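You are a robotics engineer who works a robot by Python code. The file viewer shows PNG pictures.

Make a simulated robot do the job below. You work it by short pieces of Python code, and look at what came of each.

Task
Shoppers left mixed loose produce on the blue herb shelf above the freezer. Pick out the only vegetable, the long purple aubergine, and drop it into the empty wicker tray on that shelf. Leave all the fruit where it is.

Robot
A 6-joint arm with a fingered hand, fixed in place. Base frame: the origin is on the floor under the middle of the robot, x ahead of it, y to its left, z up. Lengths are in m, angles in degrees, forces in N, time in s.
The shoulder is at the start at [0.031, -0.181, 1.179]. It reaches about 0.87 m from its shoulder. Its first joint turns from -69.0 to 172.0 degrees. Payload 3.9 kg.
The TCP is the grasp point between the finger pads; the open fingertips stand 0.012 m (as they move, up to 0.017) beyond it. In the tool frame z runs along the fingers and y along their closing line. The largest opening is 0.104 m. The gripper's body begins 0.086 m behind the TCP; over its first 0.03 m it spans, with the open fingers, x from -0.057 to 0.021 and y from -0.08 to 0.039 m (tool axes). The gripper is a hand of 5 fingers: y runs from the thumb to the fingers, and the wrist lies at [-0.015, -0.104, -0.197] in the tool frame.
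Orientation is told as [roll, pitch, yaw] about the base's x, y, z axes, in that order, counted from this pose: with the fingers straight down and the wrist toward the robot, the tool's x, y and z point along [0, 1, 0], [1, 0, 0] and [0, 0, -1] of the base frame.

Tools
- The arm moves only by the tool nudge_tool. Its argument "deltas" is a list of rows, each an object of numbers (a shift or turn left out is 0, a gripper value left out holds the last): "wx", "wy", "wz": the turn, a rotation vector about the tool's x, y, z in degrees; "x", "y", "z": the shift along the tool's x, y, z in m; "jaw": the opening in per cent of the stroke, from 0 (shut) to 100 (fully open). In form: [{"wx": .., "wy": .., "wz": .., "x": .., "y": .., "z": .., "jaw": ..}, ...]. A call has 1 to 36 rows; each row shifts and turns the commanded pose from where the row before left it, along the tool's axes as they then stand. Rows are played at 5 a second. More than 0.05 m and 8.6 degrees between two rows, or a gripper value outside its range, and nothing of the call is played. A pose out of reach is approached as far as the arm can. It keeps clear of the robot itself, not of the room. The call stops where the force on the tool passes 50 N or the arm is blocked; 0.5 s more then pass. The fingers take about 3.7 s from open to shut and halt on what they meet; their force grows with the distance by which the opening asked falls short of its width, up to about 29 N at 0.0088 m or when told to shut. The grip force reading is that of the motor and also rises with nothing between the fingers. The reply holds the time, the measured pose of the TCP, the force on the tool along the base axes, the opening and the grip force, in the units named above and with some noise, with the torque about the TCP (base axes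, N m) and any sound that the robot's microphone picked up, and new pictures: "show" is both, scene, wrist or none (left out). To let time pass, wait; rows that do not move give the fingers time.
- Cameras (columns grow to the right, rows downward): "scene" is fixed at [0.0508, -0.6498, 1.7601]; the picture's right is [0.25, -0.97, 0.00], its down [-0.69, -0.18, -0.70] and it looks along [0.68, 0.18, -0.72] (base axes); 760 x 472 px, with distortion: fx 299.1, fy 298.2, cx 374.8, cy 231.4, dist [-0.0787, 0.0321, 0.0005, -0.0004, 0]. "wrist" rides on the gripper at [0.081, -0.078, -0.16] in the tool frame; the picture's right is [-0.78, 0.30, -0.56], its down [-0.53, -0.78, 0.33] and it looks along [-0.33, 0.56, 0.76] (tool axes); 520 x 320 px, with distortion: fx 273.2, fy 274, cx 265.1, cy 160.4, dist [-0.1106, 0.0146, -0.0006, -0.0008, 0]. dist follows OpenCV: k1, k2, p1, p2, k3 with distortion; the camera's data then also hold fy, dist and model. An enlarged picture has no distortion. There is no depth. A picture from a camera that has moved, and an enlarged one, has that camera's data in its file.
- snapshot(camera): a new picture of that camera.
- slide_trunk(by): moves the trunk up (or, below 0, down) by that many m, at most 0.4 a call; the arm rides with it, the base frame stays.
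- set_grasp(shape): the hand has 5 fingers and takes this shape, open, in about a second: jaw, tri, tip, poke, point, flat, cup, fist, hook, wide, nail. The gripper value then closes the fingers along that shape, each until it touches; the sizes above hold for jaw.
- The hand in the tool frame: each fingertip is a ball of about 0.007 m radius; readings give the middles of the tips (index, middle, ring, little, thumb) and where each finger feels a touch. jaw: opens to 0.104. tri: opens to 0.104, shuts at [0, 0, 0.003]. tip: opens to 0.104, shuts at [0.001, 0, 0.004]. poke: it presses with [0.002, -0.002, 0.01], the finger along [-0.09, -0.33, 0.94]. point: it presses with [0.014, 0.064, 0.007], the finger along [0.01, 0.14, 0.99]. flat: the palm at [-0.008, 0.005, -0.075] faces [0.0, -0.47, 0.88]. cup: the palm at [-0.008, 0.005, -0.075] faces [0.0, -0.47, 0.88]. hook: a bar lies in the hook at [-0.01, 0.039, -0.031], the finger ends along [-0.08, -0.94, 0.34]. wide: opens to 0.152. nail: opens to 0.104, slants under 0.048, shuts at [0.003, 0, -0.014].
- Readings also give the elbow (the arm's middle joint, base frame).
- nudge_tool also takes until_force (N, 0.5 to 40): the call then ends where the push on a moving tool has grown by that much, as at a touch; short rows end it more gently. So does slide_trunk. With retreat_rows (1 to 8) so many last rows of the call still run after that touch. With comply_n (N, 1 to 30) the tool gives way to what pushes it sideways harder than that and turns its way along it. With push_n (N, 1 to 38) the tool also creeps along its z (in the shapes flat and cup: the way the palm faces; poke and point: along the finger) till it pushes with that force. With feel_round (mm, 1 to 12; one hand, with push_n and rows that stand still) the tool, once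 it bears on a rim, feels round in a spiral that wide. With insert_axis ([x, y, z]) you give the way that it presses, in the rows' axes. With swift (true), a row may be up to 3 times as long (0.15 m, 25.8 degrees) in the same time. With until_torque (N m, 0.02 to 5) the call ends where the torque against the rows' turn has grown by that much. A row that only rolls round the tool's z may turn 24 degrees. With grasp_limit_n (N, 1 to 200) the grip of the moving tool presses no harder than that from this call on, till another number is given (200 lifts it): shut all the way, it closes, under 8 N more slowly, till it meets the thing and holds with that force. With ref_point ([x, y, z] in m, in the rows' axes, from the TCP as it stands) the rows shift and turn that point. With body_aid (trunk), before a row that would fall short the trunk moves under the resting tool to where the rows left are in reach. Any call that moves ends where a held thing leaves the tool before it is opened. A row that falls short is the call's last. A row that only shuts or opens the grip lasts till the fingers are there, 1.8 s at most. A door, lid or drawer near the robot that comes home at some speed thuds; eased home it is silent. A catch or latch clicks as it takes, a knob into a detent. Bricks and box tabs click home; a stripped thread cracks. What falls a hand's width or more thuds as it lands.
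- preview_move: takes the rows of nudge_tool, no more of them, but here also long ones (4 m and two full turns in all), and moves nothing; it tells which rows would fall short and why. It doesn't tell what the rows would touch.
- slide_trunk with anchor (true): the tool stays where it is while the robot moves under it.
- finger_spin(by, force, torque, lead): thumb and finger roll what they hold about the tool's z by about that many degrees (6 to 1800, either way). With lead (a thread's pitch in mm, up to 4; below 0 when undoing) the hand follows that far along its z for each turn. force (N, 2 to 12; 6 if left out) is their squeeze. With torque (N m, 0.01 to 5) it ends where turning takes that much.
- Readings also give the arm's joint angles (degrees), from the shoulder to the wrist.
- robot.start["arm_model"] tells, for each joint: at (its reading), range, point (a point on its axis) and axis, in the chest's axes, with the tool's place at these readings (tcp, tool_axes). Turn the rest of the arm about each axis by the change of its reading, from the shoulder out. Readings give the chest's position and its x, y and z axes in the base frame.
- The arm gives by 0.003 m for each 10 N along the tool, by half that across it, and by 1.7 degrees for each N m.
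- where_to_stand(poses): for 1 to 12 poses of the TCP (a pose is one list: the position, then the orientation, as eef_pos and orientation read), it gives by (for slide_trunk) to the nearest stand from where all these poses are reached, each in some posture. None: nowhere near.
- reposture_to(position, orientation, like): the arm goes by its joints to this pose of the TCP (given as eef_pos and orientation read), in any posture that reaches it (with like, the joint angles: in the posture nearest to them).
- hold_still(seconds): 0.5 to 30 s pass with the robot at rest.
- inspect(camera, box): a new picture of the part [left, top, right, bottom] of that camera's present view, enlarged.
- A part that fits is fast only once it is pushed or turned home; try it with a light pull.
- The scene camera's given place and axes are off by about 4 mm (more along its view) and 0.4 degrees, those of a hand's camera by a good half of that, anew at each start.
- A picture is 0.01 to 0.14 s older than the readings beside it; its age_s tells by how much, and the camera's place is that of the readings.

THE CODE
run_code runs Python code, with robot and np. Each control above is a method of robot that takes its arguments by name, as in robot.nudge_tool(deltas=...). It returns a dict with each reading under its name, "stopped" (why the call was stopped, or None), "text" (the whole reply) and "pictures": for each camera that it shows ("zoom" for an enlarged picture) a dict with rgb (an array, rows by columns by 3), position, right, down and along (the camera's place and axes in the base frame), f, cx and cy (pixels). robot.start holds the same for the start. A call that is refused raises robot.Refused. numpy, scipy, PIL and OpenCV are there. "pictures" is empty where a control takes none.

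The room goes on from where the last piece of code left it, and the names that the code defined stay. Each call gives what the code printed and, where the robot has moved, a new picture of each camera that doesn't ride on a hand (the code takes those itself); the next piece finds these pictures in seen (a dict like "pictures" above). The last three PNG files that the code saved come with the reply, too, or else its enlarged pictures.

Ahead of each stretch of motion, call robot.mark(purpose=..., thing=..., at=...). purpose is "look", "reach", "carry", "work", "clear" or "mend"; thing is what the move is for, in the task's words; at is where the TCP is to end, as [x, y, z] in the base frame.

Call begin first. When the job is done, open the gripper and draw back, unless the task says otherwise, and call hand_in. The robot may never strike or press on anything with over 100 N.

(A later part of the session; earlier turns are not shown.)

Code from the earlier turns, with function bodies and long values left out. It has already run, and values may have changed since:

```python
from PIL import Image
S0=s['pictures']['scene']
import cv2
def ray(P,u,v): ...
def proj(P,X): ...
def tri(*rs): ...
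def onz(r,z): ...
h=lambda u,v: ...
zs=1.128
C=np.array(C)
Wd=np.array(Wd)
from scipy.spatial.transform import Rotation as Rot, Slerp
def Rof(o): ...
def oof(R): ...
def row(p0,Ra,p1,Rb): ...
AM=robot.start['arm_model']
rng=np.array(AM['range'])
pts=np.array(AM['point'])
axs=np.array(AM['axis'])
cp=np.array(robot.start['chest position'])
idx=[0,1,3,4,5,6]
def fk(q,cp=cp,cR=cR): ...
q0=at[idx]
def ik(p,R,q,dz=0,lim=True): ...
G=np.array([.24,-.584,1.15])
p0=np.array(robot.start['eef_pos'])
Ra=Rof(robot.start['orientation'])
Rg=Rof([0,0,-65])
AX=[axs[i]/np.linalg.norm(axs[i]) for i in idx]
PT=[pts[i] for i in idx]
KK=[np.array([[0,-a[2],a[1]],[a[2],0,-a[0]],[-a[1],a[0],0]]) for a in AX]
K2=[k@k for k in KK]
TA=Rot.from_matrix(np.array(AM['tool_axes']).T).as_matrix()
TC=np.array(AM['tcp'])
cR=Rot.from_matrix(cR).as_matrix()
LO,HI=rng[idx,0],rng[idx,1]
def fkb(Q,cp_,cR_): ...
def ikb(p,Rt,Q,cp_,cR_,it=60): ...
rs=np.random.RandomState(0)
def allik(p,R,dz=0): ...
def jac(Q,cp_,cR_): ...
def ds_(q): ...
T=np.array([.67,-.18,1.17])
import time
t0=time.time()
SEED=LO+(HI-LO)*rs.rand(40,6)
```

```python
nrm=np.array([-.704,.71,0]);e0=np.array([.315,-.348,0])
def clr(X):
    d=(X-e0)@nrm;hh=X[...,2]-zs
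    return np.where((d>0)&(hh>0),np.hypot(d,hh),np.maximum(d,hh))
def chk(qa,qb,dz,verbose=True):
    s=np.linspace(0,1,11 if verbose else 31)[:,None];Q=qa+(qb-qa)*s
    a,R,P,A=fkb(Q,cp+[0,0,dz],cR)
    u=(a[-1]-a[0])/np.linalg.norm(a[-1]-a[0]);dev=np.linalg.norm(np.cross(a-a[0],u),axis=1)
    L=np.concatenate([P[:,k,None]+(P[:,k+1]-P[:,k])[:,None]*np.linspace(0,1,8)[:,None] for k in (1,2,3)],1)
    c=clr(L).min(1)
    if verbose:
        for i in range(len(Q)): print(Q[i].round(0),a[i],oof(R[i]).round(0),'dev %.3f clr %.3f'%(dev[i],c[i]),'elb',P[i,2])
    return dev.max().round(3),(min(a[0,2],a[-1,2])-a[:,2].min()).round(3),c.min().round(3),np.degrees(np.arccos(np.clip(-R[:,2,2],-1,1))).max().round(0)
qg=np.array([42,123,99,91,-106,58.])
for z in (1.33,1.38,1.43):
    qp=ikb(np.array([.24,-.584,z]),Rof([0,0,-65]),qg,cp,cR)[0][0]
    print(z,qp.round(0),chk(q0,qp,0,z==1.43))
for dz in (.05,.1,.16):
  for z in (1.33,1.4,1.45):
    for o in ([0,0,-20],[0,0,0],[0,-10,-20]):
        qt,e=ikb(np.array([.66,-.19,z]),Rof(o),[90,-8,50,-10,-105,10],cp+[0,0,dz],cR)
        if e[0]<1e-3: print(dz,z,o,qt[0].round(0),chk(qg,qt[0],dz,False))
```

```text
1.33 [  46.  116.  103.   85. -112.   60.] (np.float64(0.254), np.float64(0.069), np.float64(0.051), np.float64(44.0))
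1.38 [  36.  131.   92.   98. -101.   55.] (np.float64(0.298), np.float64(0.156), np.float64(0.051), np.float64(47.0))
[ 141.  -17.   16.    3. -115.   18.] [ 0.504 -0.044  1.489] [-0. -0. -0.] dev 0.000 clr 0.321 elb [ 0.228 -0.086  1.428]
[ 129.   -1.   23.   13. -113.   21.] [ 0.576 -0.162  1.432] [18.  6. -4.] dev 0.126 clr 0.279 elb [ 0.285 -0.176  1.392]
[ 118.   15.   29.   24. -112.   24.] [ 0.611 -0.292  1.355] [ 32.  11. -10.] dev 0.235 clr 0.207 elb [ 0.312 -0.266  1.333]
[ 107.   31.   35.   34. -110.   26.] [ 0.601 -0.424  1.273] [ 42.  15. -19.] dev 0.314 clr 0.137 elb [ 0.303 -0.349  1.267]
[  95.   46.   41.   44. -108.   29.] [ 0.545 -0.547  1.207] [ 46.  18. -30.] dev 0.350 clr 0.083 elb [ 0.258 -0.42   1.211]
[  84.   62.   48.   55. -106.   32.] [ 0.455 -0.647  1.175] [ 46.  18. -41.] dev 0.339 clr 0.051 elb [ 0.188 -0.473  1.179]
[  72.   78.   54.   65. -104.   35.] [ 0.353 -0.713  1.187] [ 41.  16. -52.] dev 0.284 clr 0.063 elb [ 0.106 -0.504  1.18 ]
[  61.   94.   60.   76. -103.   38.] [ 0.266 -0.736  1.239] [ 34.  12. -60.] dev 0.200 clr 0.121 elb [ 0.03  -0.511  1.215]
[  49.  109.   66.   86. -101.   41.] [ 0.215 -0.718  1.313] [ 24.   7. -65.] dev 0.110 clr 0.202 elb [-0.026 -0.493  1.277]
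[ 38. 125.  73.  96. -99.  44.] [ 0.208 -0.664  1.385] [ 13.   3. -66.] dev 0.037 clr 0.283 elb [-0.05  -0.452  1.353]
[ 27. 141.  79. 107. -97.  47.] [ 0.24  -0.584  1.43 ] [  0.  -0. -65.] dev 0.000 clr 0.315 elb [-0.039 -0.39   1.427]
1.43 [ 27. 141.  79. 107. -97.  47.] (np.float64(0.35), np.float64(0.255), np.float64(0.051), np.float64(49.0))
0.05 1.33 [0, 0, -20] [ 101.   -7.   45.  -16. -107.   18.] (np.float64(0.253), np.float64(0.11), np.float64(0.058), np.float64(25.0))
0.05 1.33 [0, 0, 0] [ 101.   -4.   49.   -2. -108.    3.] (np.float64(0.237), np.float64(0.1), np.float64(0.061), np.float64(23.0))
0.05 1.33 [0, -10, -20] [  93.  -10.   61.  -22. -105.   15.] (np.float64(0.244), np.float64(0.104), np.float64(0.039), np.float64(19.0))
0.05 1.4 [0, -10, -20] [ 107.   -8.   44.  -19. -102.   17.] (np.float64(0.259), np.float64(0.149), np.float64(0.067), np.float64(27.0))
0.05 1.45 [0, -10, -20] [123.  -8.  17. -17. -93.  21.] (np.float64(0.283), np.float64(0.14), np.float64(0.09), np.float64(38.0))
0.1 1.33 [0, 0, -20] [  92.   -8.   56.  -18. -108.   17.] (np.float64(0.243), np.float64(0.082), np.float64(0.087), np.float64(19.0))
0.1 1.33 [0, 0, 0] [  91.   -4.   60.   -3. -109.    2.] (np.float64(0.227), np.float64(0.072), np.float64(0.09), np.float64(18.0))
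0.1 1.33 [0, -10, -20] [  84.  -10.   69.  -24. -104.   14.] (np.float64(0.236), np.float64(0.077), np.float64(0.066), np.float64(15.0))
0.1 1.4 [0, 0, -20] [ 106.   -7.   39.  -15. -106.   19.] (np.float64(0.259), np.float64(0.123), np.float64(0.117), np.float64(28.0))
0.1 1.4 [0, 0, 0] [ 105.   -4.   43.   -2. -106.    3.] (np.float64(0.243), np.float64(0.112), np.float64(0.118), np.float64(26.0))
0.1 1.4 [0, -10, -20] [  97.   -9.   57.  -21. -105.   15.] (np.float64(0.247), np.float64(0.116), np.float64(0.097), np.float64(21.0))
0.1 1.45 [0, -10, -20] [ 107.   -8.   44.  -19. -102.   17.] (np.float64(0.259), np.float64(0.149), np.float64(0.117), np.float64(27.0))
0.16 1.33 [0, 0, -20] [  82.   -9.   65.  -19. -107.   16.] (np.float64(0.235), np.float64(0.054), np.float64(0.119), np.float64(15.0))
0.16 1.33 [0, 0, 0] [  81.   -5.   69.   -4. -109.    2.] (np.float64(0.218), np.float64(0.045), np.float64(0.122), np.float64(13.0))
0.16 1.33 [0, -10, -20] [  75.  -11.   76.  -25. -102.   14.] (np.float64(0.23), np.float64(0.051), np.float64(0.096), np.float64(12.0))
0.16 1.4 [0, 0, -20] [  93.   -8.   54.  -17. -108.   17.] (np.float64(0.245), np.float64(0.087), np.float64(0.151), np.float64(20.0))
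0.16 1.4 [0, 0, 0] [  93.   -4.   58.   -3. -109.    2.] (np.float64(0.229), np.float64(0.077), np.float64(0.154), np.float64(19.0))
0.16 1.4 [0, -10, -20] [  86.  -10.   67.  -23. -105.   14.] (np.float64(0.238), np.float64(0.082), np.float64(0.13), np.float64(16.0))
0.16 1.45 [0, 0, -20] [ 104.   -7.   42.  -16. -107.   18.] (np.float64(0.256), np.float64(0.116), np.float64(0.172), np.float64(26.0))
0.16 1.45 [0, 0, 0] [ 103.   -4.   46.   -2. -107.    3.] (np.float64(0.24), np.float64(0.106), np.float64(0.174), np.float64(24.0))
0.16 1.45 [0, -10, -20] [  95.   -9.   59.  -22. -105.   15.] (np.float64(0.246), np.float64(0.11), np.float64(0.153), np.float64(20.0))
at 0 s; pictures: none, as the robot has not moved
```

```python
from scipy.optimize import minimize
HP=np.array([[0.006,0.066,0.01],[-0.028,0.067,0.007],[-0.05,0.064,-0.012],[0,-0.067,0.009],[-0.058,0.04,-0.08],[0.081,-0.078,-0.16]])
def stats(Q,cp_,cR_,HP=HP):
    a,R,P,A=fkb(Q,cp_,cR_)
    u=(a[-1]-a[0])/np.linalg.norm(a[-1]-a[0]);dev=np.linalg.norm(np.cross(a-a[0],u),axis=1)
    L=np.concatenate([P[:,k,None]+(P[:,k+1]-P[:,k])[:,None]*np.linspace(0,1,6)[:,None] for k in (1,2,3)],1)
    low=(a[:,None]+np.einsum('nij,kj->nki',R,HP))[...,2].min(1)
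    ln=np.linalg.norm(np.diff(a,axis=0),axis=1).sum();rot=np.linalg.norm(Rot.from_matrix(R[1:]@R[:-1].transpose(0,2,1)).as_rotvec(),axis=1).sum()
    return dict(a=a,R=R,P=P,dev=dev,clr=clr(L).min(1),low=low,len=ln,rot=rot,sink=min(a[0,2],a[-1,2])-a[:,2].min())
def show(Q,cp_,cR_,HP=HP):
    s=stats(Q,cp_,cR_,HP);d=ds_(Q)
    for i in range(len(Q)): print(Q[i].round(0),s['a'][i],oof(s['R'][i]).round(0),'sv %.3f dev %.3f clr %.3f low %.3f'%(d[i],s['dev'][i],s['clr'][i],s['low'][i]))
    print('len',s['len'],'rot',np.degrees(s['rot']),'sink',s['sink'])
lin=lambda a,b,n:a+(b-a)*np.linspace(0,1,n)[:,None]
for zz in (1.35,1.38):
    qp=ikb(np.array([.24,-.584,zz]),Rof([0,0,-65]),qg,cp,cR)[0][0]
    def cost(q):
        s=stats(lin(q,qp,15),cp,cR)
        c=s['len']+np.linalg.norm(s['a'][0]-p0)+0.15*(s['rot']+np.linalg.norm(Rot.from_matrix(s['R'][0]@Ra.T).as_rotvec()))
        pen=max(0,s['sink']-.035)**2+max(0,s['dev'].max()-.15)**2+max(0,.115-s['clr'].min())**2+max(0,1.26-s['low'].min())**2+max(0,ds_(q)[0]+.03)**2
        return c+3000*pen
    r=minimize(cost,np.array([100,45,65,50,-110,20.]),bounds=list(zip(LO+4,HI-4)),method='Powell',options=dict(maxiter=40))
    r=minimize(cost,r.x,bounds=list(zip(LO+4,HI-4)),method='Nelder-Mead',options=dict(maxfev=2500))
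    print(zz,r.fun,r.x);show(lin(r.x,qp,9),cp,cR)
```

```text
1.35 1.4377935231086938 [ 152.913   59.711   51.946    9.545 -111.     -32.481]
[ 153.   60.   52.   10. -111.  -32.] [ 0.149 -0.742  1.442] [ 20. -44. -37.] sv -0.032 dev 0.000 clr 0.215 low 1.389
[ 139.   68.   58.   20. -110.  -21.] [ 0.159 -0.759  1.4  ] [ 27. -38. -46.] sv -0.022 dev 0.046 clr 0.169 low 1.352
[ 125.   76.   64.   30. -110.  -10.] [ 0.153 -0.767  1.371] [ 30. -32. -52.] sv -0.011 dev 0.074 clr 0.129 low 1.329
[ 111.   83.   70.   40. -109.    2.] [ 0.142 -0.763  1.36 ] [ 29. -27. -56.] sv 0.002 dev 0.083 clr 0.112 low 1.322
[  97.   91.   75.   50. -109.   13.] [ 0.136 -0.747  1.363] [ 27. -23. -59.] sv 0.016 dev 0.076 clr 0.121 low 1.330
[  83.   99.   81.   60. -108.   24.] [ 0.143 -0.719  1.374] [ 22. -18. -60.] sv 0.030 dev 0.056 clr 0.150 low 1.345
[  69.  107.   87.   71. -107.   35.] [ 0.167 -0.681  1.381] [ 16. -13. -61.] sv 0.044 dev 0.031 clr 0.190 low 1.358
[  55.  115.   93.   81. -107.   47.] [ 0.202 -0.635  1.375] [  9.  -7. -62.] sv 0.058 dev 0.010 clr 0.235 low 1.359
[  42.  123.   99.   91. -106.   58.] [ 0.24  -0.584  1.35 ] [ -0.  -0. -65.] sv 0.072 dev 0.000 clr 0.276 low 1.340
len 0.31328074201433315 rot 66.36656691056464 sink 0.0
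1.38 1.0951805275250621 [ 114.031   83.096  136.292  133.379 -110.978   81.321]
[ 114.   83.  136.  133. -111.   81.] [ 0.159 -0.256  1.353] [ 24. -22.  -4.] sv -0.029 dev 0.000 clr 0.113 low 1.320
[ 104.   89.  131.  129. -110.   78.] [ 0.182 -0.292  1.361] [ 29. -16. -11.] sv -0.020 dev 0.015 clr 0.117 low 1.335
[  94.   95.  125.  124. -108.   75.] [ 0.205 -0.333  1.362] [ 32. -10. -18.] sv -0.008 dev 0.026 clr 0.133 low 1.344
[  85.  101.  120.  120. -107.   71.] [ 0.224 -0.379  1.359] [ 32.  -4. -26.] sv 0.006 dev 0.034 clr 0.158 low 1.343
[  75.  107.  114.  116. -106.   68.] [ 0.237 -0.426  1.354] [ 30.   1. -34.] sv 0.023 dev 0.038 clr 0.188 low 1.333
[  65.  113.  109.  111. -105.   65.] [ 0.243 -0.472  1.35 ] [ 25.   4. -42.] sv 0.040 dev 0.037 clr 0.222 low 1.328
[  55.  119.  103.  107. -103.   61.] [ 0.244 -0.516  1.352] [ 18.   5. -51.] sv 0.058 dev 0.031 clr 0.257 low 1.331
[  45.  125.   98.  102. -102.   58.] [ 0.241 -0.554  1.361] [  9.   3. -59.] sv 0.072 dev 0.019 clr 0.287 low 1.346
[  36.  131.   92.   98. -101.   55.] [ 0.24  -0.584  1.38 ] [ -0.   0. -65.] sv 0.082 dev 0.000 clr 0.302 low 1.370
len 0.3547304134644702 rot 81.55426307167683 sink 0.002679474312625274
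at 0 s; pictures: none, as the robot has not moved
```

```python
def bez(a,c,b,n):
    s=np.linspace(0,1,n)[:,None];return (1-s)**2*a+2*s*(1-s)*c+s*s*b
res={}
for zz in (1.35,1.39):
    qp=ikb(np.array([.24,-.584,zz]),Rof([0,0,-65]),qg,cp,cR)[0][0]
    def cost(x):
        c_,q=x[:6],x[6:]
        Q1=bez(q0,c_,q,10);Q2=lin(q,qp,12)
        s1=stats(Q1,cp,cR);s=stats(Q2,cp,cR)
        Q=np.r_[Q1,Q2[1:]]
        c=s['len']+s1['len']+0.15*(s['rot']+s1['rot'])+0.25*np.radians(np.linalg.norm(np.diff(Q,axis=0),axis=1).sum())
        pen=max(0,s['sink']-.035)**2+max(0,s['dev'].max()-.15)**2+max(0,.115-min(s['clr'].min(),s1['clr'].min()))**2+max(0,1.28-min(s['low'].min(),s1['low'].min()))**2+max(0,ds_(Q1[3:]).max()+.035)**2
        return c+1000*pen
    b=list(zip(np.r_[LO+4,LO+4],np.r_[HI-4,HI-4]))
    r=minimize(lambda y:cost(y*50),np.array([120,10,50,20,-108,20,105,50,65,50,-108,20.])/50,bounds=np.array(b)/50,method='SLSQP',options=dict(maxiter=150,eps=1e-5))
    x=r.x*50;res[zz]=(x,qp)
    print(zz,r.fun,x);show(bez(q0,x[:6],x[6:],7),cp,cR);show(lin(x[6:],qp,9),cp,cR)
```

```text
1.35 2.375605490416431 [ 119.154   30.751   80.09    54.835 -111.      26.986  113.052   76.102   83.939   96.388 -111.      36.139]
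[ 141.  -17.   16.    3. -115.   18.] [ 0.504 -0.044  1.489] [-0. -0. -0.] sv -0.010 dev 0.000 clr 0.321 low 1.479
[ 134.   -1.   36.   20. -114.   21.] [ 0.527 -0.139  1.538] [ 21. -11.   2.] sv -0.037 dev 0.084 clr 0.292 low 1.517
[ 128.   15.   52.   36. -113.   24.] [ 0.51  -0.252  1.565] [ 34. -23.  -1.] sv -0.055 dev 0.134 clr 0.247 low 1.532
[ 123.   30.   65.   52. -112.   27.] [ 0.46  -0.353  1.566] [ 42. -32.  -6.] sv -0.064 dev 0.141 clr 0.202 low 1.525
[ 119.   46.   75.   68. -111.   30.] [ 0.39  -0.429  1.548] [ 45. -37.  -9.] sv -0.061 dev 0.113 clr 0.165 low 1.502
[ 116.   61.   81.   82. -111.   33.] [ 0.312 -0.479  1.52 ] [ 46. -39. -12.] sv -0.050 dev 0.063 clr 0.137 low 1.473
[ 113.   76.   84.   96. -111.   36.] [ 0.23  -0.51   1.489] [ 48. -38. -15.] sv -0.031 dev 0.000 clr 0.113 low 1.443
len 0.6345971369001707 rot 64.50093759307083 sink 0.0
[ 113.   76.   84.   96. -111.   36.] [ 0.23  -0.51   1.489] [ 48. -38. -15.] sv -0.031 dev 0.000 clr 0.113 low 1.443
[ 104.   82.   86.   96. -110.   39.] [ 0.241 -0.533  1.453] [ 47. -29. -22.] sv -0.019 dev 0.009 clr 0.105 low 1.416
[  95.   88.   88.   95. -110.   42.] [ 0.245 -0.552  1.422] [ 45. -20. -28.] sv -0.007 dev 0.011 clr 0.111 low 1.393
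[  86.   94.   90.   94. -109.   44.] [ 0.244 -0.567  1.396] [ 40. -13. -35.] sv 0.006 dev 0.010 clr 0.127 low 1.375
[  77.  100.   91.   94. -109.   47.] [ 0.24  -0.578  1.376] [ 34.  -7. -41.] sv 0.020 dev 0.007 clr 0.152 low 1.361
[  68.  105.   93.   93. -108.   50.] [ 0.236 -0.585  1.363] [ 27.  -2. -47.] sv 0.033 dev 0.008 clr 0.181 low 1.347
[  59.  111.   95.   92. -107.   53.] [ 0.234 -0.588  1.355] [ 18.   0. -54.] sv 0.047 dev 0.009 clr 0.213 low 1.339
[  50.  117.   97.   92. -107.   55.] [ 0.234 -0.588  1.351] [  9.   1. -60.] sv 0.060 dev 0.007 clr 0.246 low 1.338
[  42.  123.   99.   91. -106.   58.] [ 0.24  -0.584  1.35 ] [ -0.  -0. -65.] sv 0.072 dev 0.000 clr 0.276 low 1.340
len 0.1689680364830107 rot 89.4629478817278 sink 0.0
1.39 2.467028042370571 [ 136.166   19.17    51.814   26.493 -111.      11.421  125.381   67.554   74.077   72.44  -111.      25.808]
[ 141.  -17.   16.    3. -115.   18.] [ 0.504 -0.044  1.489] [-0. -0. -0.] sv -0.010 dev 0.000 clr 0.321 low 1.479
[ 139.   -4.   28.   11. -114.   16.] [ 0.513 -0.134  1.541] [ 13. -10.   1.] sv -0.026 dev 0.068 clr 0.306 low 1.521
[ 137.    9.   39.   21. -113.   16.] [ 0.501 -0.24   1.576] [ 24. -20.  -2.] sv -0.039 dev 0.114 clr 0.283 low 1.546
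[ 135.   22.   49.   32. -112.   17.] [ 0.467 -0.35   1.59 ] [ 34. -29.  -8.] sv -0.048 dev 0.133 clr 0.253 low 1.551
[ 132.   37.   58.   44. -111.   19.] [ 0.409 -0.451  1.583] [ 44. -36. -16.] sv -0.051 dev 0.120 clr 0.221 low 1.538
[ 129.   52.   66.   58. -111.   22.] [ 0.33  -0.53   1.559] [ 51. -41. -24.] sv -0.047 dev 0.073 clr 0.184 low 1.511
[ 125.   68.   74.   72. -111.   26.] [ 0.238 -0.577  1.524] [ 56. -44. -31.] sv -0.034 dev 0.000 clr 0.146 low 1.474
len 0.6730661965505896 rot 69.36715695125004 sink 0.0
[ 125.   68.   74.   72. -111.   26.] [ 0.238 -0.577  1.524] [ 56. -44. -31.] sv -0.034 dev 0.000 clr 0.146 low 1.474
[ 114.   76.   76.   76. -110.   29.] [ 0.245 -0.607  1.471] [ 54. -34. -35.] sv -0.022 dev 0.028 clr 0.115 low 1.429
[ 102.   84.   78.   79. -108.   33.] [ 0.239 -0.629  1.429] [ 50. -25. -39.] sv -0.008 dev 0.046 clr 0.106 low 1.395
[  91.   92.   80.   83. -107.   36.] [ 0.226 -0.641  1.399] [ 45. -17. -44.] sv 0.007 dev 0.059 clr 0.123 low 1.373
[  80.  100.   82.   86. -105.   39.] [ 0.213 -0.645  1.384] [ 38. -11. -48.] sv 0.024 dev 0.066 clr 0.155 low 1.364
[  68.  109.   84.   89. -104.   43.] [ 0.204 -0.64   1.379] [ 30.  -6. -53.] sv 0.041 dev 0.066 clr 0.198 low 1.364
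[  57.  117.   86.   93. -103.   46.] [ 0.204 -0.628  1.382] [ 20.  -3. -57.] sv 0.056 dev 0.056 clr 0.244 low 1.369
[  45.  125.   88.   96. -101.   50.] [ 0.216 -0.609  1.388] [ 11.  -1. -61.] sv 0.071 dev 0.034 clr 0.287 low 1.377
[  34.  133.   90.  100. -100.   53.] [ 0.24  -0.584  1.39 ] [ -0.   0. -65.] sv 0.083 dev 0.000 clr 0.306 low 1.380
len 0.24557725731523905 rot 89.21602840532846 sink 0.01076617558583659
at 0 s; pictures: none, as the robot has not moved
```

```python
a,R,P,A=fkb(q0,cp,cR);P=P[0];A=A[0]
im=cv2.resize(S0['rgb'],None,fx=2,fy=2,interpolation=cv2.INTER_CUBIC);im=cv2.copyMakeBorder(im,100,60,150,0,cv2.BORDER_CONSTANT)
pp=lambda X:tuple(int(v) for v in proj(S0,X)[0]*2+[150,100])
for k in range(6):
    cv2.circle(im,pp(P[k]),5,(255,0,0),-1)
    cv2.line(im,pp(P[k]),pp(P[k]+A[k]*.06),(0,255,0),2);cv2.line(im,pp(P[k]),pp(P[k]-A[k]*.06),(0,100,255),2)
    print(k,P[k],A[k],(P[k]-S0['position'])@S0['along'])
for f in robot.start['fingertips']:
    cv2.circle(im,pp(p0+Ra@np.array(f)),3,(255,0,255),-1)
Image.fromarray(im[:,:900]).save('arm.png')
```

```text
0 [ 0.03  -0.111  1.178] [-0. -1.  0.] 0.49699996416284625
1 [ 0.03  -0.181  1.178] [ 0.722 -0.    -0.692] 0.4847053133815374
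2 [ 0.228 -0.086  1.428] [ 0.199 -0.958  0.207] 0.4567283262914361
3 [ 0.296 -0.057  1.497] [0.431 0.276 0.859] 0.4582545565765889
4 [ 0.4   -0.059  1.686] [ 0.243 -0.952  0.184] 0.39337749447214426
5 [ 0.433 -0.059  1.642] [ 0.602 -0.    -0.798] 0.44714210272802407
at 0 s; pictures: arm.png
```

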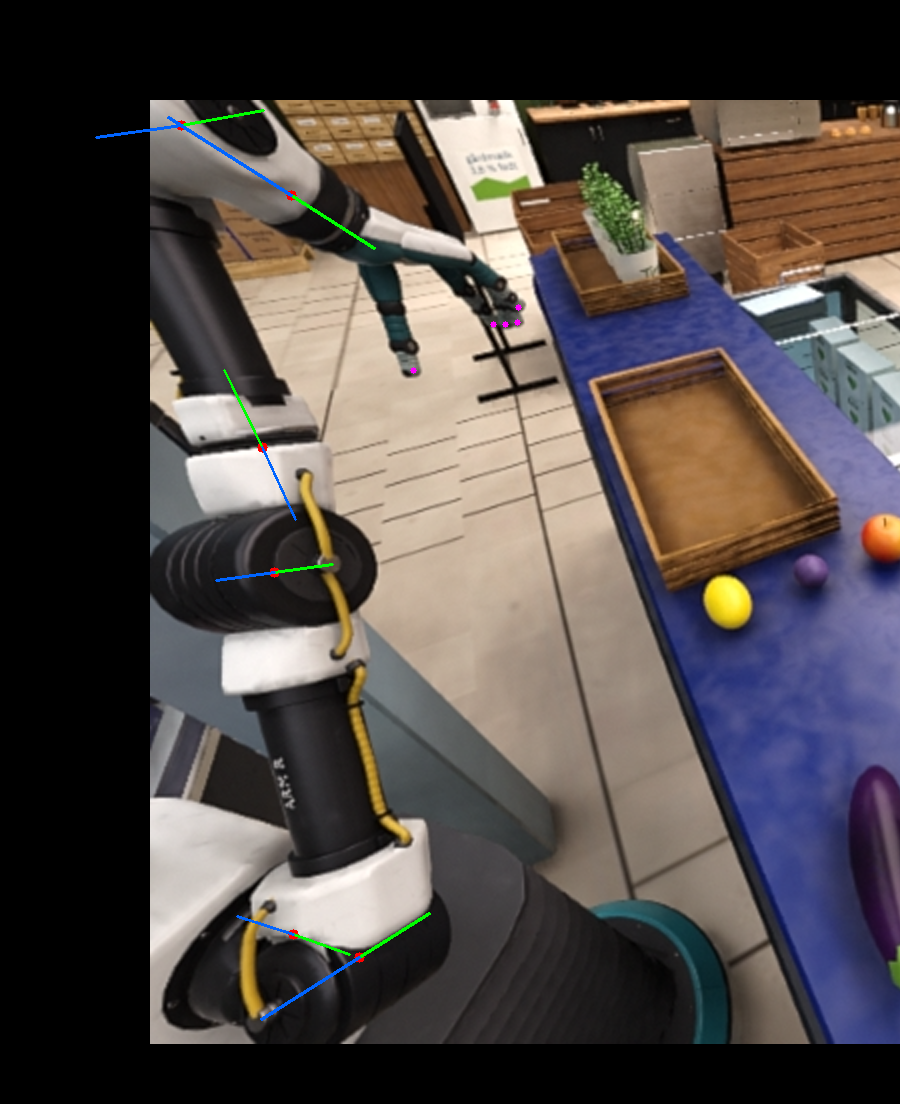

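```python
AUB=C.copy();AUBr=Wd/2
FR=np.array([[.577,-.381,1.152],[.66,-.469,1.162],[.495,-.296,1.157],[.442,-.715,1.153]]);FRr=np.array([.026,.04,.04,.036])
TRC=np.array([[.504,-.198,1.198],[.69,-.389,1.198],[1.098,.004,1.198],[.911,.198,1.198]])
RIM=np.concatenate([lin(TRC[i],TRC[(i+1)%4],30) for i in range(4)])
def spheres(Q,cp_,cR_):
    a,R,P,A=fkb(Q,cp_,cR_);S=[];r=[]
    for t in (-.085,-.04,0,.045): S.append(P[:,2]+A[:,2]*t);r.append(.048)
    for t in (.3,.5,.75): S.append(P[:,1]+(P[:,2]-P[:,1])*t);r.append(.05)
    for t in (-.03,.02,.08,.14,.2): S.append(P[:,3]+A[:,3]*t);r.append(.055 if t<.05 else .045)
    S.append(P[:,4]);r.append(.075);S.append(P[:,5]);r.append(.05)
    return np.stack(S,1),np.array(r)
def armclr(Q,cp_,cR_,aub=True):
    S,r=spheres(Q,cp_,cR_)
    O=np.r_[FR,RIM];Or=np.r_[FRr,np.zeros(len(RIM))]
    if aub:O=np.r_[O,AUB[::3]];Or=np.r_[Or,AUBr[::3]]
    return np.minimum((clr(S)-r).min(1),(np.linalg.norm(S[:,:,None]-O,axis=3)-r[:,None]-Or).min((1,2)))
for zz,(x,qp) in res.items(): print(zz,armclr(lin(x[6:],qp,12),cp,cR),armclr(qp,cp+[0,0,-.2],cR))
res2={}
for zz,cl in ((1.36,.055),(1.36,.065),(1.40,.06)):
    qp=ikb(np.array([.24,-.584,zz]),Rof([0,0,-65]),qg,cp,cR)[0][0]
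    def cost(x):
        c_,q=x[:6],x[6:]
        Q1=bez(q0,c_,q,10);Q2=lin(q,qp,14)
        s1=stats(Q1,cp,cR);s=stats(Q2,cp,cR)
        Q=np.r_[Q1,Q2[1:]]
        c=s['len']+s1['len']+0.15*(s['rot']+s1['rot'])+0.25*np.radians(np.linalg.norm(np.diff(Q,axis=0),axis=1).sum())
        pen=max(0,s['sink']-.035)**2+max(0,s['dev'].max()-.15)**2+10*max(0,cl-armclr(Q,cp,cR).min())**2+max(0,1.28-min(s['low'].min(),s1['low'].min()))**2+10*max(0,ds_(Q1[3:]).max()+.035)**2
        return c+1000*pen
    r=minimize(lambda y:cost(y*50),res[1.39][0]/50,bounds=np.array(b)/50,method='SLSQP',options=dict(maxiter=100,eps=1e-5))
    x=r.x*50;res2[zz,cl]=(x,qp)
    print(zz,cl,r.fun,x);show(bez(q0,x[:6],x[6:],6),cp,cR);show(lin(x[6:],qp,8),cp,cR);print(armclr(lin(x[6:],qp,12),cp,cR))
```

```text
1.35 [0.064 0.056 0.044 0.033 0.03  0.035 0.045 0.061 0.08  0.101 0.124 0.147] [0.07]
1.39 [0.081 0.066 0.06  0.045 0.034 0.037 0.053 0.077 0.106 0.139 0.173 0.206] [0.097]
1.36 0.055 2.9429365647817582 [ 128.17    25.799   82.276   69.349 -111.      20.775  144.408   78.186   88.049  112.847 -111.      39.599]
[ 141.  -17.   16.    3. -115.   18.] [ 0.504 -0.044  1.489] [-0. -0. -0.] sv -0.010 dev 0.000 clr 0.321 low 1.479
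[ 137.    1.   40.   29. -114.   20.] [ 0.491 -0.129  1.584] [ 22. -19.  10.] sv -0.041 dev 0.108 clr 0.295 low 1.554
[ 135.   19.   60.   52. -113.   23.] [ 0.408 -0.244  1.647] [ 31. -40.  13.] sv -0.062 dev 0.173 clr 0.260 low 1.598
[ 136.   38.   74.   74. -112.   27.] [ 0.28  -0.343  1.653] [ 31. -56.  14.] sv -0.069 dev 0.167 clr 0.231 low 1.593
[ 139.   58.   83.   95. -111.   33.] [ 0.143 -0.411  1.608] [ 30. -65.  14.] sv -0.060 dev 0.103 clr 0.195 low 1.544
[ 144.   78.   88.  113. -111.   40.] [ 0.012 -0.45   1.527] [ 40. -71.   2.] sv -0.034 dev 0.000 clr 0.143 low 1.461
len 0.7637520810305611 rot 87.5096003212962 sink 0.0
[ 144.   78.   88.  113. -111.   40.] [ 0.012 -0.45   1.527] [ 40. -71.   2.] sv -0.034 dev 0.000 clr 0.143 low 1.461
[ 129.   85.   89.  110. -110.   42.] [ 0.076 -0.482  1.506] [ 53. -54. -16.] sv -0.019 dev 0.021 clr 0.122 low 1.449
[ 114.   92.   91.  107. -109.   45.] [ 0.126 -0.511  1.476] [ 53. -38. -25.] sv -0.003 dev 0.027 clr 0.124 low 1.430
[  99.   99.   92.  105. -108.   47.] [ 0.162 -0.535  1.443] [ 49. -24. -33.] sv 0.014 dev 0.021 clr 0.145 low 1.410
[  84.  105.   93.  102. -107.   50.] [ 0.186 -0.556  1.413] [ 40. -12. -41.] sv 0.030 dev 0.012 clr 0.178 low 1.391
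[  69.  112.   94.   99. -106.   52.] [ 0.203 -0.571  1.388] [ 29.  -4. -49.] sv 0.047 dev 0.008 clr 0.217 low 1.374
[  54.  119.   96.   96. -105.   55.] [ 0.219 -0.581  1.372] [ 15.  -0. -58.] sv 0.062 dev 0.008 clr 0.257 low 1.358
[  39.  126.   97.   93. -104.   57.] [ 0.24  -0.584  1.36 ] [  0.   0. -65.] sv 0.076 dev 0.000 clr 0.288 low 1.350
len 0.32037601137391464 rot 123.09724890412451 sink 0.0
[0.076 0.073 0.072 0.066 0.054 0.053 0.06  0.075 0.094 0.117 0.14  0.164]
1.36 0.065 3.495187323880767 [ 113.083   20.379  102.11    81.068 -111.      22.579  160.011   82.593  103.695  134.386 -111.      50.399]
[ 141.  -17.   16.    3. -115.   18.] [ 0.504 -0.044  1.489] [-0. -0. -0.] sv -0.010 dev 0.000 clr 0.321 low 1.479
[ 133.   -1.   47.   33. -114.   21.] [ 0.494 -0.097  1.578] [ 22. -22.  15.] sv -0.052 dev 0.101 clr 0.288 low 1.545
[ 131.   17.   72.   61. -113.   25.] [ 0.383 -0.19   1.642] [ 23. -45.  26.] sv -0.079 dev 0.183 clr 0.250 low 1.589
[ 134.   37.   89.   88. -112.   32.] [ 0.22  -0.266  1.636] [  5. -58.  43.] sv -0.086 dev 0.188 clr 0.228 low 1.575
[ 144.   59.  100.  112. -111.   40.] [ 0.055 -0.316  1.565] [-13. -63.  55.] sv -0.068 dev 0.123 clr 0.202 low 1.501
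[ 160.   83.  104.  134. -111.   50.] [-0.089 -0.348  1.436] [-17. -72.  56.] sv -0.034 dev 0.000 clr 0.138 low 1.370
len 0.8255073620867598 rot 98.47360272794737 sink 0.0
[ 160.   83.  104.  134. -111.   50.] [-0.089 -0.348  1.436] [-17. -72.  56.] sv -0.034 dev 0.000 clr 0.138 low 1.370
[ 143.   89.  103.  129. -110.   51.] [-0.019 -0.385  1.462] [ 31. -63.   6.] sv -0.019 dev 0.042 clr 0.123 low 1.399
[ 126.   95.  102.  123. -109.   52.] [ 0.051 -0.423  1.465] [ 46. -47. -14.] sv -0.003 dev 0.061 clr 0.129 low 1.412
[ 108.  101.  101.  117. -108.   53.] [ 0.111 -0.462  1.45 ] [ 48. -31. -25.] sv 0.014 dev 0.061 clr 0.152 low 1.411
[  91.  107.  100.  111. -107.   54.] [ 0.158 -0.5    1.424] [ 42. -16. -35.] sv 0.031 dev 0.047 clr 0.184 low 1.399
[  74.  114.   99.  105. -106.   55.] [ 0.191 -0.534  1.397] [ 31.  -6. -45.] sv 0.047 dev 0.027 clr 0.222 low 1.383
[  57.  120.   98.   99. -105.   56.] [ 0.216 -0.562  1.375] [ 17.  -0. -56.] sv 0.063 dev 0.009 clr 0.261 low 1.360
[  39.  126.   97.   93. -104.   57.] [ 0.24  -0.584  1.36 ] [  0.   0. -65.] sv 0.076 dev 0.000 clr 0.288 low 1.350
len 0.4365329921278589 rot 136.5261974266452 sink 0.0
[0.071 0.072 0.074 0.071 0.063 0.061 0.068 0.082 0.1   0.121 0.143 0.164]
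1.4 0.06 3.100507468591881 [ 148.402   40.96    66.708   66.07  -111.      13.469  158.277   72.497   75.496   92.957 -111.      27.776]
[ 141.  -17.   16.    3. -115.   18.] [ 0.504 -0.044  1.489] [-0. -0. -0.] sv -0.010 dev 0.000 clr 0.321 low 1.479
[ 144.    5.   35.   27. -114.   17.] [ 0.458 -0.186  1.616] [ 23. -22.   6.] sv -0.032 dev 0.135 clr 0.301 low 1.583
[ 147.   25.   50.   48. -113.   17.] [ 0.343 -0.33   1.682] [ 35. -46.   4.] sv -0.046 dev 0.190 clr 0.280 low 1.629
[ 151.   43.   62.   66. -112.   19.] [ 0.203 -0.438  1.679] [ 45. -65.  -4.] sv -0.052 dev 0.164 clr 0.253 low 1.615
[ 154.   59.   70.   81. -111.   23.] [ 0.077 -0.501  1.628] [ 62. -76. -22.] sv -0.047 dev 0.089 clr 0.220 low 1.562
[ 158.   72.   75.   93. -111.   28.] [-0.019 -0.533  1.558] [ 98. -79. -59.] sv -0.034 dev 0.000 clr 0.174 low 1.492
len 0.8416264655087718 rot 99.85829300874666 sink 0.0
[ 158.   72.   75.   93. -111.   28.] [-0.019 -0.533  1.558] [ 98. -79. -59.] sv -0.034 dev 0.000 clr 0.174 low 1.492
[ 140.   81.   77.   94. -109.   31.] [ 0.053 -0.568  1.523] [ 76. -61. -42.] sv -0.019 dev 0.023 clr 0.132 low 1.463
[ 122.   90.   79.   95. -108.   35.] [ 0.1   -0.595  1.481] [ 67. -44. -40.] sv -0.001 dev 0.038 clr 0.122 low 1.432
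[ 104.   99.   81.   97. -106.   38.] [ 0.127 -0.611  1.445] [ 57. -29. -43.] sv 0.018 dev 0.051 clr 0.147 low 1.408
[  86.  108.   82.   98. -104.   41.] [ 0.144 -0.618  1.422] [ 46. -16. -47.] sv 0.037 dev 0.058 clr 0.191 low 1.397
[  68.  117.   84.   99. -102.   45.] [ 0.163 -0.616  1.412] [ 33.  -7. -53.] sv 0.055 dev 0.052 clr 0.245 low 1.396
[  50.  126.   86.  100. -101.   48.] [ 0.194 -0.604  1.408] [ 17.  -2. -60.] sv 0.071 dev 0.032 clr 0.294 low 1.395
[ 32. 135.  87. 102. -99.  52.] [ 0.24  -0.584  1.4  ] [ -0.   0. -65.] sv 0.083 dev 0.000 clr 0.309 low 1.390
len 0.3391529786147701 rot 130.35879768822323 sink 0.0
[0.096 0.077 0.073 0.071 0.06  0.057 0.07  0.092 0.121 0.154 0.187 0.218]
at 0 s; pictures: none, as the robot has not moved
```

```python
zz,cl=1.38,.04
qp=ikb(np.array([.24,-.584,zz]),Rof([0,0,-65]),qg,cp,cR)[0][0]
r=minimize(lambda y:cost(y*50),res[1.39][0]/50,bounds=np.array(b)/50,method='SLSQP',options=dict(maxiter=100,eps=1e-5))
x=r.x*50;print(x,qp);show(bez(q0,x[:6],x[6:],6),cp,cR);show(lin(x[6:],qp,8),cp,cR);print(armclr(lin(x[6:],qp,25),cp,cR))
def rows_from(Ps,Rs,ps,Rs0):
    out=[];p,R=np.array(ps),Rs0
    for p1,R1 in zip(Ps,Rs):
        out.append(row(p,R,p1,R1));p,R=p1,R1
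    return out
def mx(rows): return max(np.linalg.norm([r['x'],r['y'],r['z']]) for r in rows),max(np.linalg.norm([r['wx'],r['wy'],r['wz']]) for r in rows)
def ease(n,a=.2):
    t=(np.arange(n)+.5)/n;v=np.minimum(1,np.minimum(t,1-t)/a);return np.cumsum(v)/v.sum()
s=ease(24)[:,None];Q1=(1-s)**2*q0+2*s*(1-s)*x[:6]+s*s*x[6:]
a,R,_,_=fkb(Q1,cp,cR);off=p0-fkb(q0,cp,cR)[0][0];print('off',off)
rowsA=rows_from(a+off*(1-s),R,p0,Ra);print(mx(rowsA))
print(robot.preview_move(deltas=rowsA)['text'])
for z in (1.145,1.2,1.25,1.38): print(z,robot.where_to_stand(poses=[[.24,-.584,z,0,0,-65]])['text'])
```

```text
[ 124.679   28.386   76.875   57.107 -111.      24.153  121.685   74.857   83.159   99.677 -111.      35.898] [  35.626  131.018   92.249   97.684 -100.959   54.555]
[ 141.  -17.   16.    3. -115.   18.] [ 0.504 -0.044  1.489] [-0. -0. -0.] sv -0.010 dev 0.000 clr 0.321 low 1.479
[ 135.    1.   38.   24. -114.   21.] [ 0.515 -0.15   1.559] [ 23. -15.   4.] sv -0.039 dev 0.096 clr 0.290 low 1.533
[ 130.   20.   56.   44. -113.   24.] [ 0.471 -0.277  1.596] [ 36. -30.   2.] sv -0.058 dev 0.144 clr 0.244 low 1.556
[ 126.   38.   69.   64. -112.   27.] [ 0.388 -0.383  1.593] [ 43. -41.  -3.] sv -0.063 dev 0.133 clr 0.200 low 1.544
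[ 123.   56.   78.   82. -111.   31.] [ 0.289 -0.455  1.563] [ 46. -47.  -7.] sv -0.055 dev 0.079 clr 0.163 low 1.510
[ 122.   75.   83.  100. -111.   36.] [ 0.185 -0.496  1.518] [ 49. -47. -11.] sv -0.035 dev 0.000 clr 0.126 low 1.465
len 0.6480965658504899 rot 69.25938430483642 sink 0.0
[ 122.   75.   83.  100. -111.   36.] [ 0.185 -0.496  1.518] [ 49. -47. -11.] sv -0.035 dev 0.000 clr 0.126 low 1.465
[ 109.   83.   84.   99. -110.   39.] [ 0.209 -0.529  1.473] [ 51. -35. -21.] sv -0.019 dev 0.006 clr 0.110 low 1.430
[  97.   91.   86.   99. -108.   41.] [ 0.219 -0.556  1.433] [ 48. -23. -29.] sv -0.002 dev 0.005 clr 0.120 low 1.402
[  85.   99.   87.   99. -107.   44.] [ 0.22  -0.576  1.403] [ 43. -13. -36.] sv 0.016 dev 0.013 clr 0.148 low 1.382
[  73.  107.   88.   99. -105.   47.] [ 0.217 -0.589  1.385] [ 34.  -6. -44.] sv 0.035 dev 0.022 clr 0.188 low 1.370
[  60.  115.   90.   98. -104.   49.] [ 0.216 -0.594  1.377] [ 24.  -1. -52.] sv 0.052 dev 0.026 clr 0.233 low 1.360
[  48.  123.   91.   98. -102.   52.] [ 0.223 -0.593  1.377] [ 12.   1. -59.] sv 0.068 dev 0.019 clr 0.278 low 1.363
[  36.  131.   92.   98. -101.   55.] [ 0.24  -0.584  1.38 ] [ -0.   0. -65.] sv 0.082 dev 0.000 clr 0.302 low 1.370
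len 0.2043584199887507 rot 100.40060152064177 sink 0.003227634741125751
[0.069 0.067 0.066 0.062 0.057 0.051 0.044 0.04  0.038 0.039 0.041 0.046 0.053 0.061 0.07  0.08  0.091 0.103 0.115 0.128 0.141 0.154 0.167 0.18  0.194]
off [ 0.003 -0.001 -0.002]
(np.float64(0.03670220369341769), np.float64(6.813469434980128))
every row is in reach
fingertips at the last pose, as now bent (base frame): [[0.221, -0.495, 1.564], [0.229, -0.508, 1.556], [0.233, -0.523, 1.549], [0.226, -0.546, 1.548], [0.145, -0.485, 1.476]]
1.145 by: -0.2
1.2 by: -0.2
1.25 by: -0.1
1.38 by: 0.1
at 0 s; pictures: scene
```

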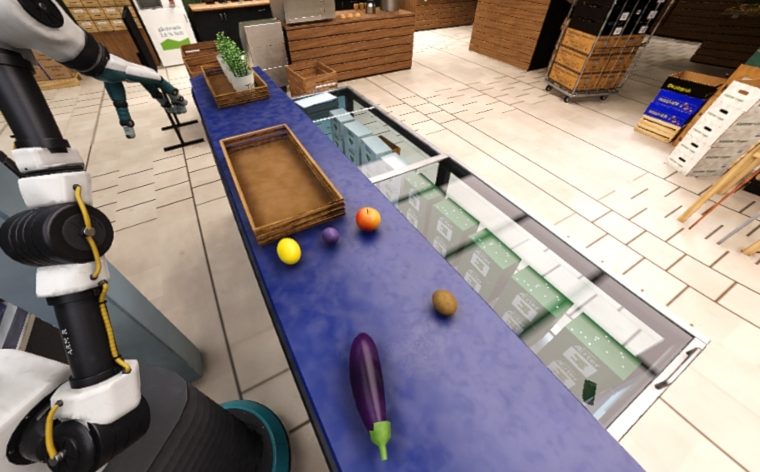

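```python
for z in (1.14,1.16,1.18,1.22,1.26,1.28,1.30,1.32,1.34,1.35,1.36,1.37,1.38,1.40,1.42):
    t=robot.preview_move(deltas=[row(p0,Ra,[.24,-.584,z],Rg)])['text'].split('\n')[0]
    print(z,robot.where_to_stand(poses=[[.24,-.584,z,0,0,-65]])['text'],t[t.find('degrees;'):])
```

```text
1.14 by: -0.2 degrees; the last pose is in reach with the trunk moved by -0.2 m; with body_aid the robot looks for a place from which the rows are in reach)
1.16 by: -0.2 degrees; the last pose is in reach with the trunk moved by -0.2 m; with body_aid the robot looks for a place from which the rows are in reach)
1.18 by: -0.2 degrees; the last pose is in reach with the trunk moved by -0.15 m; with body_aid the robot looks for a place from which the rows are in reach)
1.22 by: -0.1 degrees; the last pose is in reach with the trunk moved by -0.1 m; with body_aid the robot looks for a place from which the rows are in reach)
1.26 by: -0.1 degrees; the last pose is in reach with the trunk moved by -0.05 m; with body_aid the robot looks for a place from which the rows are in reach)
1.28 by: -0.1 degrees; the last pose is in reach with the trunk moved by -0.05 m; with body_aid the robot looks for a place from which the rows are in reach)
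1.3 by: 0.0 degrees; another posture of the arm reaches the last pose; with body_aid the robot looks for a place from which the rows are in reach)
1.32 by: 0.0 degrees; another posture of the arm reaches the last pose; with body_aid the robot looks for a place from which the rows are in reach)
1.34 by: 0.0 degrees; another posture of the arm reaches the last pose; with body_aid the robot looks for a place from which the rows are in reach)
1.35 by: 0.0 degrees; another posture of the arm reaches the last pose; with body_aid the robot looks for a place from which the rows are in reach)
1.36 by: 0.0 degrees; another posture of the arm reaches the last pose; with body_aid the robot looks for a place from which the rows are in reach)
1.37 by: 0.0 degrees; another posture of the arm reaches the last pose; with body_aid the robot looks for a place from which the rows are in reach)
1.38 by: 0.1 degrees; another posture of the arm reaches the last pose; with body_aid the robot looks for a place from which the rows are in reach)
1.4 by: 0.1 degrees; another posture of the arm reaches the last pose; with body_aid the robot looks for a place from which the rows are in reach)
1.42 by: 0.1 degrees; another posture of the arm reaches the last pose; with body_aid the robot looks for a place from which the rows are in reach)
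at 0 s; pictures: scene
```

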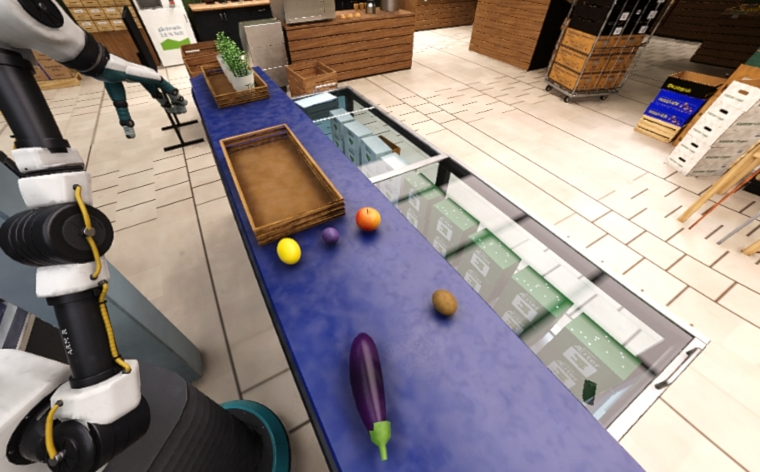

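```python
H=np.array([.238,-.585,1.37])
robot.mark(purpose='reach',thing='aubergine',at=[.238,-.585,1.152])
r=robot.nudge_tool(deltas=rowsA);print(r['text'])
def state(r):
    return np.array(r['eef_pos']),Rof(r['orientation']),np.array(r['joint angles'])[idx],np.array(r['chest position']),Rot.from_matrix(np.array(r['chest axes']).T).as_matrix()
p,R,q,c1,cR1=state(r)
qp=ikb(H,Rg,qg,c1,cR1)[0][0];print(qp,armclr(lin(q,qp,25),c1,cR1).min(),fkb(q,c1,cR1)[0]-p)
```

```text
time: 5.9
eef_pos: [0.1823, -0.4936, 1.5204]
orientation: [48.7, -47.2, -11.8]
force: [0.4, 0.3, -0.6]
ft_torque: [-0.01, 0.03, 0.02]
gripper_width: 0.1037
grip_force: 0.1
shape: jaw
fingertips: [[0.0055, 0.0577, 0.0038], [-0.011, 0.0584, 0.0034], [-0.0289, 0.059, -0.0003], [-0.0428, 0.0567, -0.02], [-0.0001, -0.0589, 0.0011]]
joint angles: [123.0, 73.6, 0.0, 84.6, 98.8, -111.9, 37.5]
elbow: [0.1018, -0.4979, 1.2489]
joints allow a turn about the tool's z of: [0.0, -50.0]
trunk travel left (down, up): [-0.286, 0.172]
chest position: [-0.0103, -0.0053, 1.1814]
chest axes: [[0.9969, 0.0003, -0.0783], [0.0, 1.0, 0.0044], [0.0783, -0.0044, 0.9969]]
[  37.394  129.095   95.185   96.065 -102.255   56.421] 0.035965628821003695 [[-0.003  0.001  0.002]]
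at 6 s; pictures: scene
```

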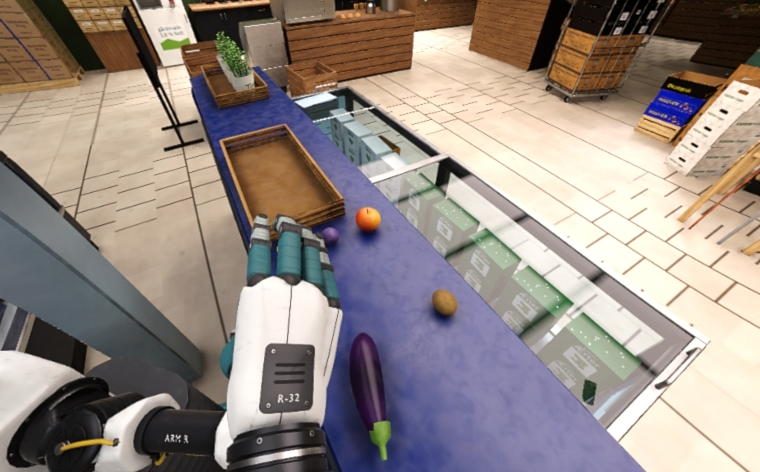

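```python
W1=robot.snapshot(camera='wrist')['pictures']['wrist']
seven=lambda q:[float(v) for v in (q[0],q[1],0,q[2],q[3],q[4],q[5])]
r=robot.reposture_to(position=H.tolist(),orientation=[0,0,-65],like=seven(qp));print(r['text'])
W2=robot.snapshot(camera='wrist')['pictures']['wrist']
Image.fromarray(W1['rgb']).resize((1040,640),Image.LANCZOS).save('w1.png')
Image.fromarray(W2['rgb']).resize((1040,640),Image.LANCZOS).save('w2.png')
```

```text
Traceback (most recent call last):
  File "code17", line 4, in <module>
    r=robot.reposture_to(position=H.tolist(),orientation=[0,0,-65],like=seven(qp));print(r['text'])
Refused: it found no way there; nothing moved
at 6 s; pictures: scene
```

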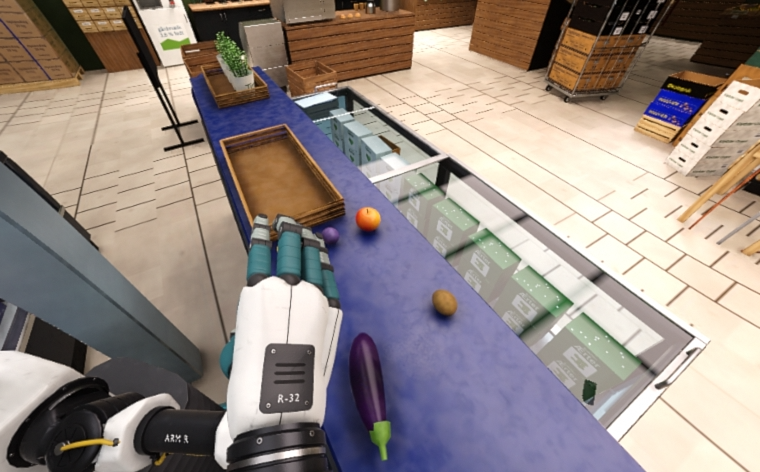

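```python
Q2=lin(q,qp,19);a,R2,_,_=fkb(Q2,c1,cR1);off=p-a[0]
rowsB=rows_from(a[1:]+off,R2[1:],p,R);print(mx(rowsB))
show(Q2,c1,cR1)
pv=robot.preview_move(deltas=rowsB);print(pv['text']);print(pv.keys())
for n in (3,5,7,9,12,15): print(n,robot.preview_move(deltas=rowsB[:n])['text'].split('\n')[0])
Image.fromarray(W1['rgb']).resize((1040,640),Image.LANCZOS).save('w1.png')
```

```text
(np.float64(0.025306312524634077), np.float64(5.824452535028741))
[ 123.   74.   85.   99. -112.   38.] [ 0.179 -0.492  1.522] [ 49. -47. -12.] sv -0.037 dev 0.000 clr 0.129 low 1.469
[ 118.   77.   85.   99. -111.   39.] [ 0.191 -0.506  1.504] [ 50. -42. -16.] sv -0.031 dev 0.005 clr 0.118 low 1.455
[ 113.   80.   86.   98. -111.   40.] [ 0.201 -0.518  1.487] [ 50. -38. -19.] sv -0.025 dev 0.008 clr 0.111 low 1.442
[ 109.   83.   86.   98. -110.   41.] [ 0.208 -0.53   1.47 ] [ 50. -33. -22.] sv -0.019 dev 0.009 clr 0.108 low 1.429
[ 104.   86.   87.   98. -110.   42.] [ 0.214 -0.541  1.454] [ 50. -28. -25.] sv -0.012 dev 0.009 clr 0.109 low 1.417
[  99.   89.   88.   98. -109.   43.] [ 0.217 -0.551  1.439] [ 48. -24. -28.] sv -0.005 dev 0.008 clr 0.114 low 1.406
[  94.   92.   88.   98. -109.   44.] [ 0.22  -0.559  1.425] [ 46. -20. -31.] sv 0.001 dev 0.007 clr 0.121 low 1.396
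[  90.   95.   89.   98. -108.   45.] [ 0.22  -0.567  1.413] [ 44. -16. -34.] sv 0.008 dev 0.007 clr 0.132 low 1.388
[  85.   98.   89.   98. -108.   46.] [ 0.22  -0.574  1.402] [ 42. -12. -37.] sv 0.015 dev 0.010 clr 0.144 low 1.381
[  80.  101.   90.   97. -107.   47.] [ 0.22  -0.58   1.393] [ 39.  -9. -40.] sv 0.023 dev 0.013 clr 0.158 low 1.375
[  75.  104.   90.   97. -107.   48.] [ 0.219 -0.585  1.385] [ 35.  -6. -43.] sv 0.030 dev 0.016 clr 0.173 low 1.370
[  71.  108.   91.   97. -106.   49.] [ 0.218 -0.588  1.379] [ 32.  -4. -46.] sv 0.037 dev 0.018 clr 0.190 low 1.363
[  66.  111.   92.   97. -105.   50.] [ 0.218 -0.591  1.375] [ 28.  -2. -49.] sv 0.044 dev 0.020 clr 0.207 low 1.358
[  61.  114.   92.   97. -105.   51.] [ 0.218 -0.593  1.372] [ 23.  -1. -52.] sv 0.050 dev 0.021 clr 0.224 low 1.355
[  56.  117.   93.   97. -104.   52.] [ 0.22  -0.593  1.37 ] [ 19.   0. -55.] sv 0.057 dev 0.020 clr 0.242 low 1.354
[  52.  120.   93.   97. -104.   53.] [ 0.222 -0.593  1.369] [ 14.   1. -58.] sv 0.063 dev 0.018 clr 0.260 low 1.355
[  47.  123.   94.   96. -103.   54.] [ 0.226 -0.591  1.369] [ 10.   1. -61.] sv 0.069 dev 0.014 clr 0.276 low 1.357
[  42.  126.   95.   96. -103.   55.] [ 0.231 -0.589  1.37 ] [  5.   1. -63.] sv 0.075 dev 0.008 clr 0.288 low 1.359
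[  37.  129.   95.   96. -102.   56.] [ 0.238 -0.585  1.37 ] [ -0.   0. -65.] sv 0.080 dev 0.000 clr 0.296 low 1.360
len 0.21103622658441082 rot 100.37505475781839 sink 0.0007609852613794654
every row is in reach
fingertips at the last pose, as now bent (base frame): [[0.272, -0.636, 1.365], [0.257, -0.644, 1.364], [0.242, -0.652, 1.368], [0.227, -0.656, 1.387], [0.217, -0.533, 1.366]]
dict_keys(['stopped', 'text', 'every row is in reach', 'fingertips at the last pose, as now bent (base frame)', 'pictures'])
3 every row is in reach
5 every row is in reach
7 every row is in reach
9 every row is in reach
12 every row is in reach
15 every row is in reach
at 6 s; pictures: scene, w1.png
```

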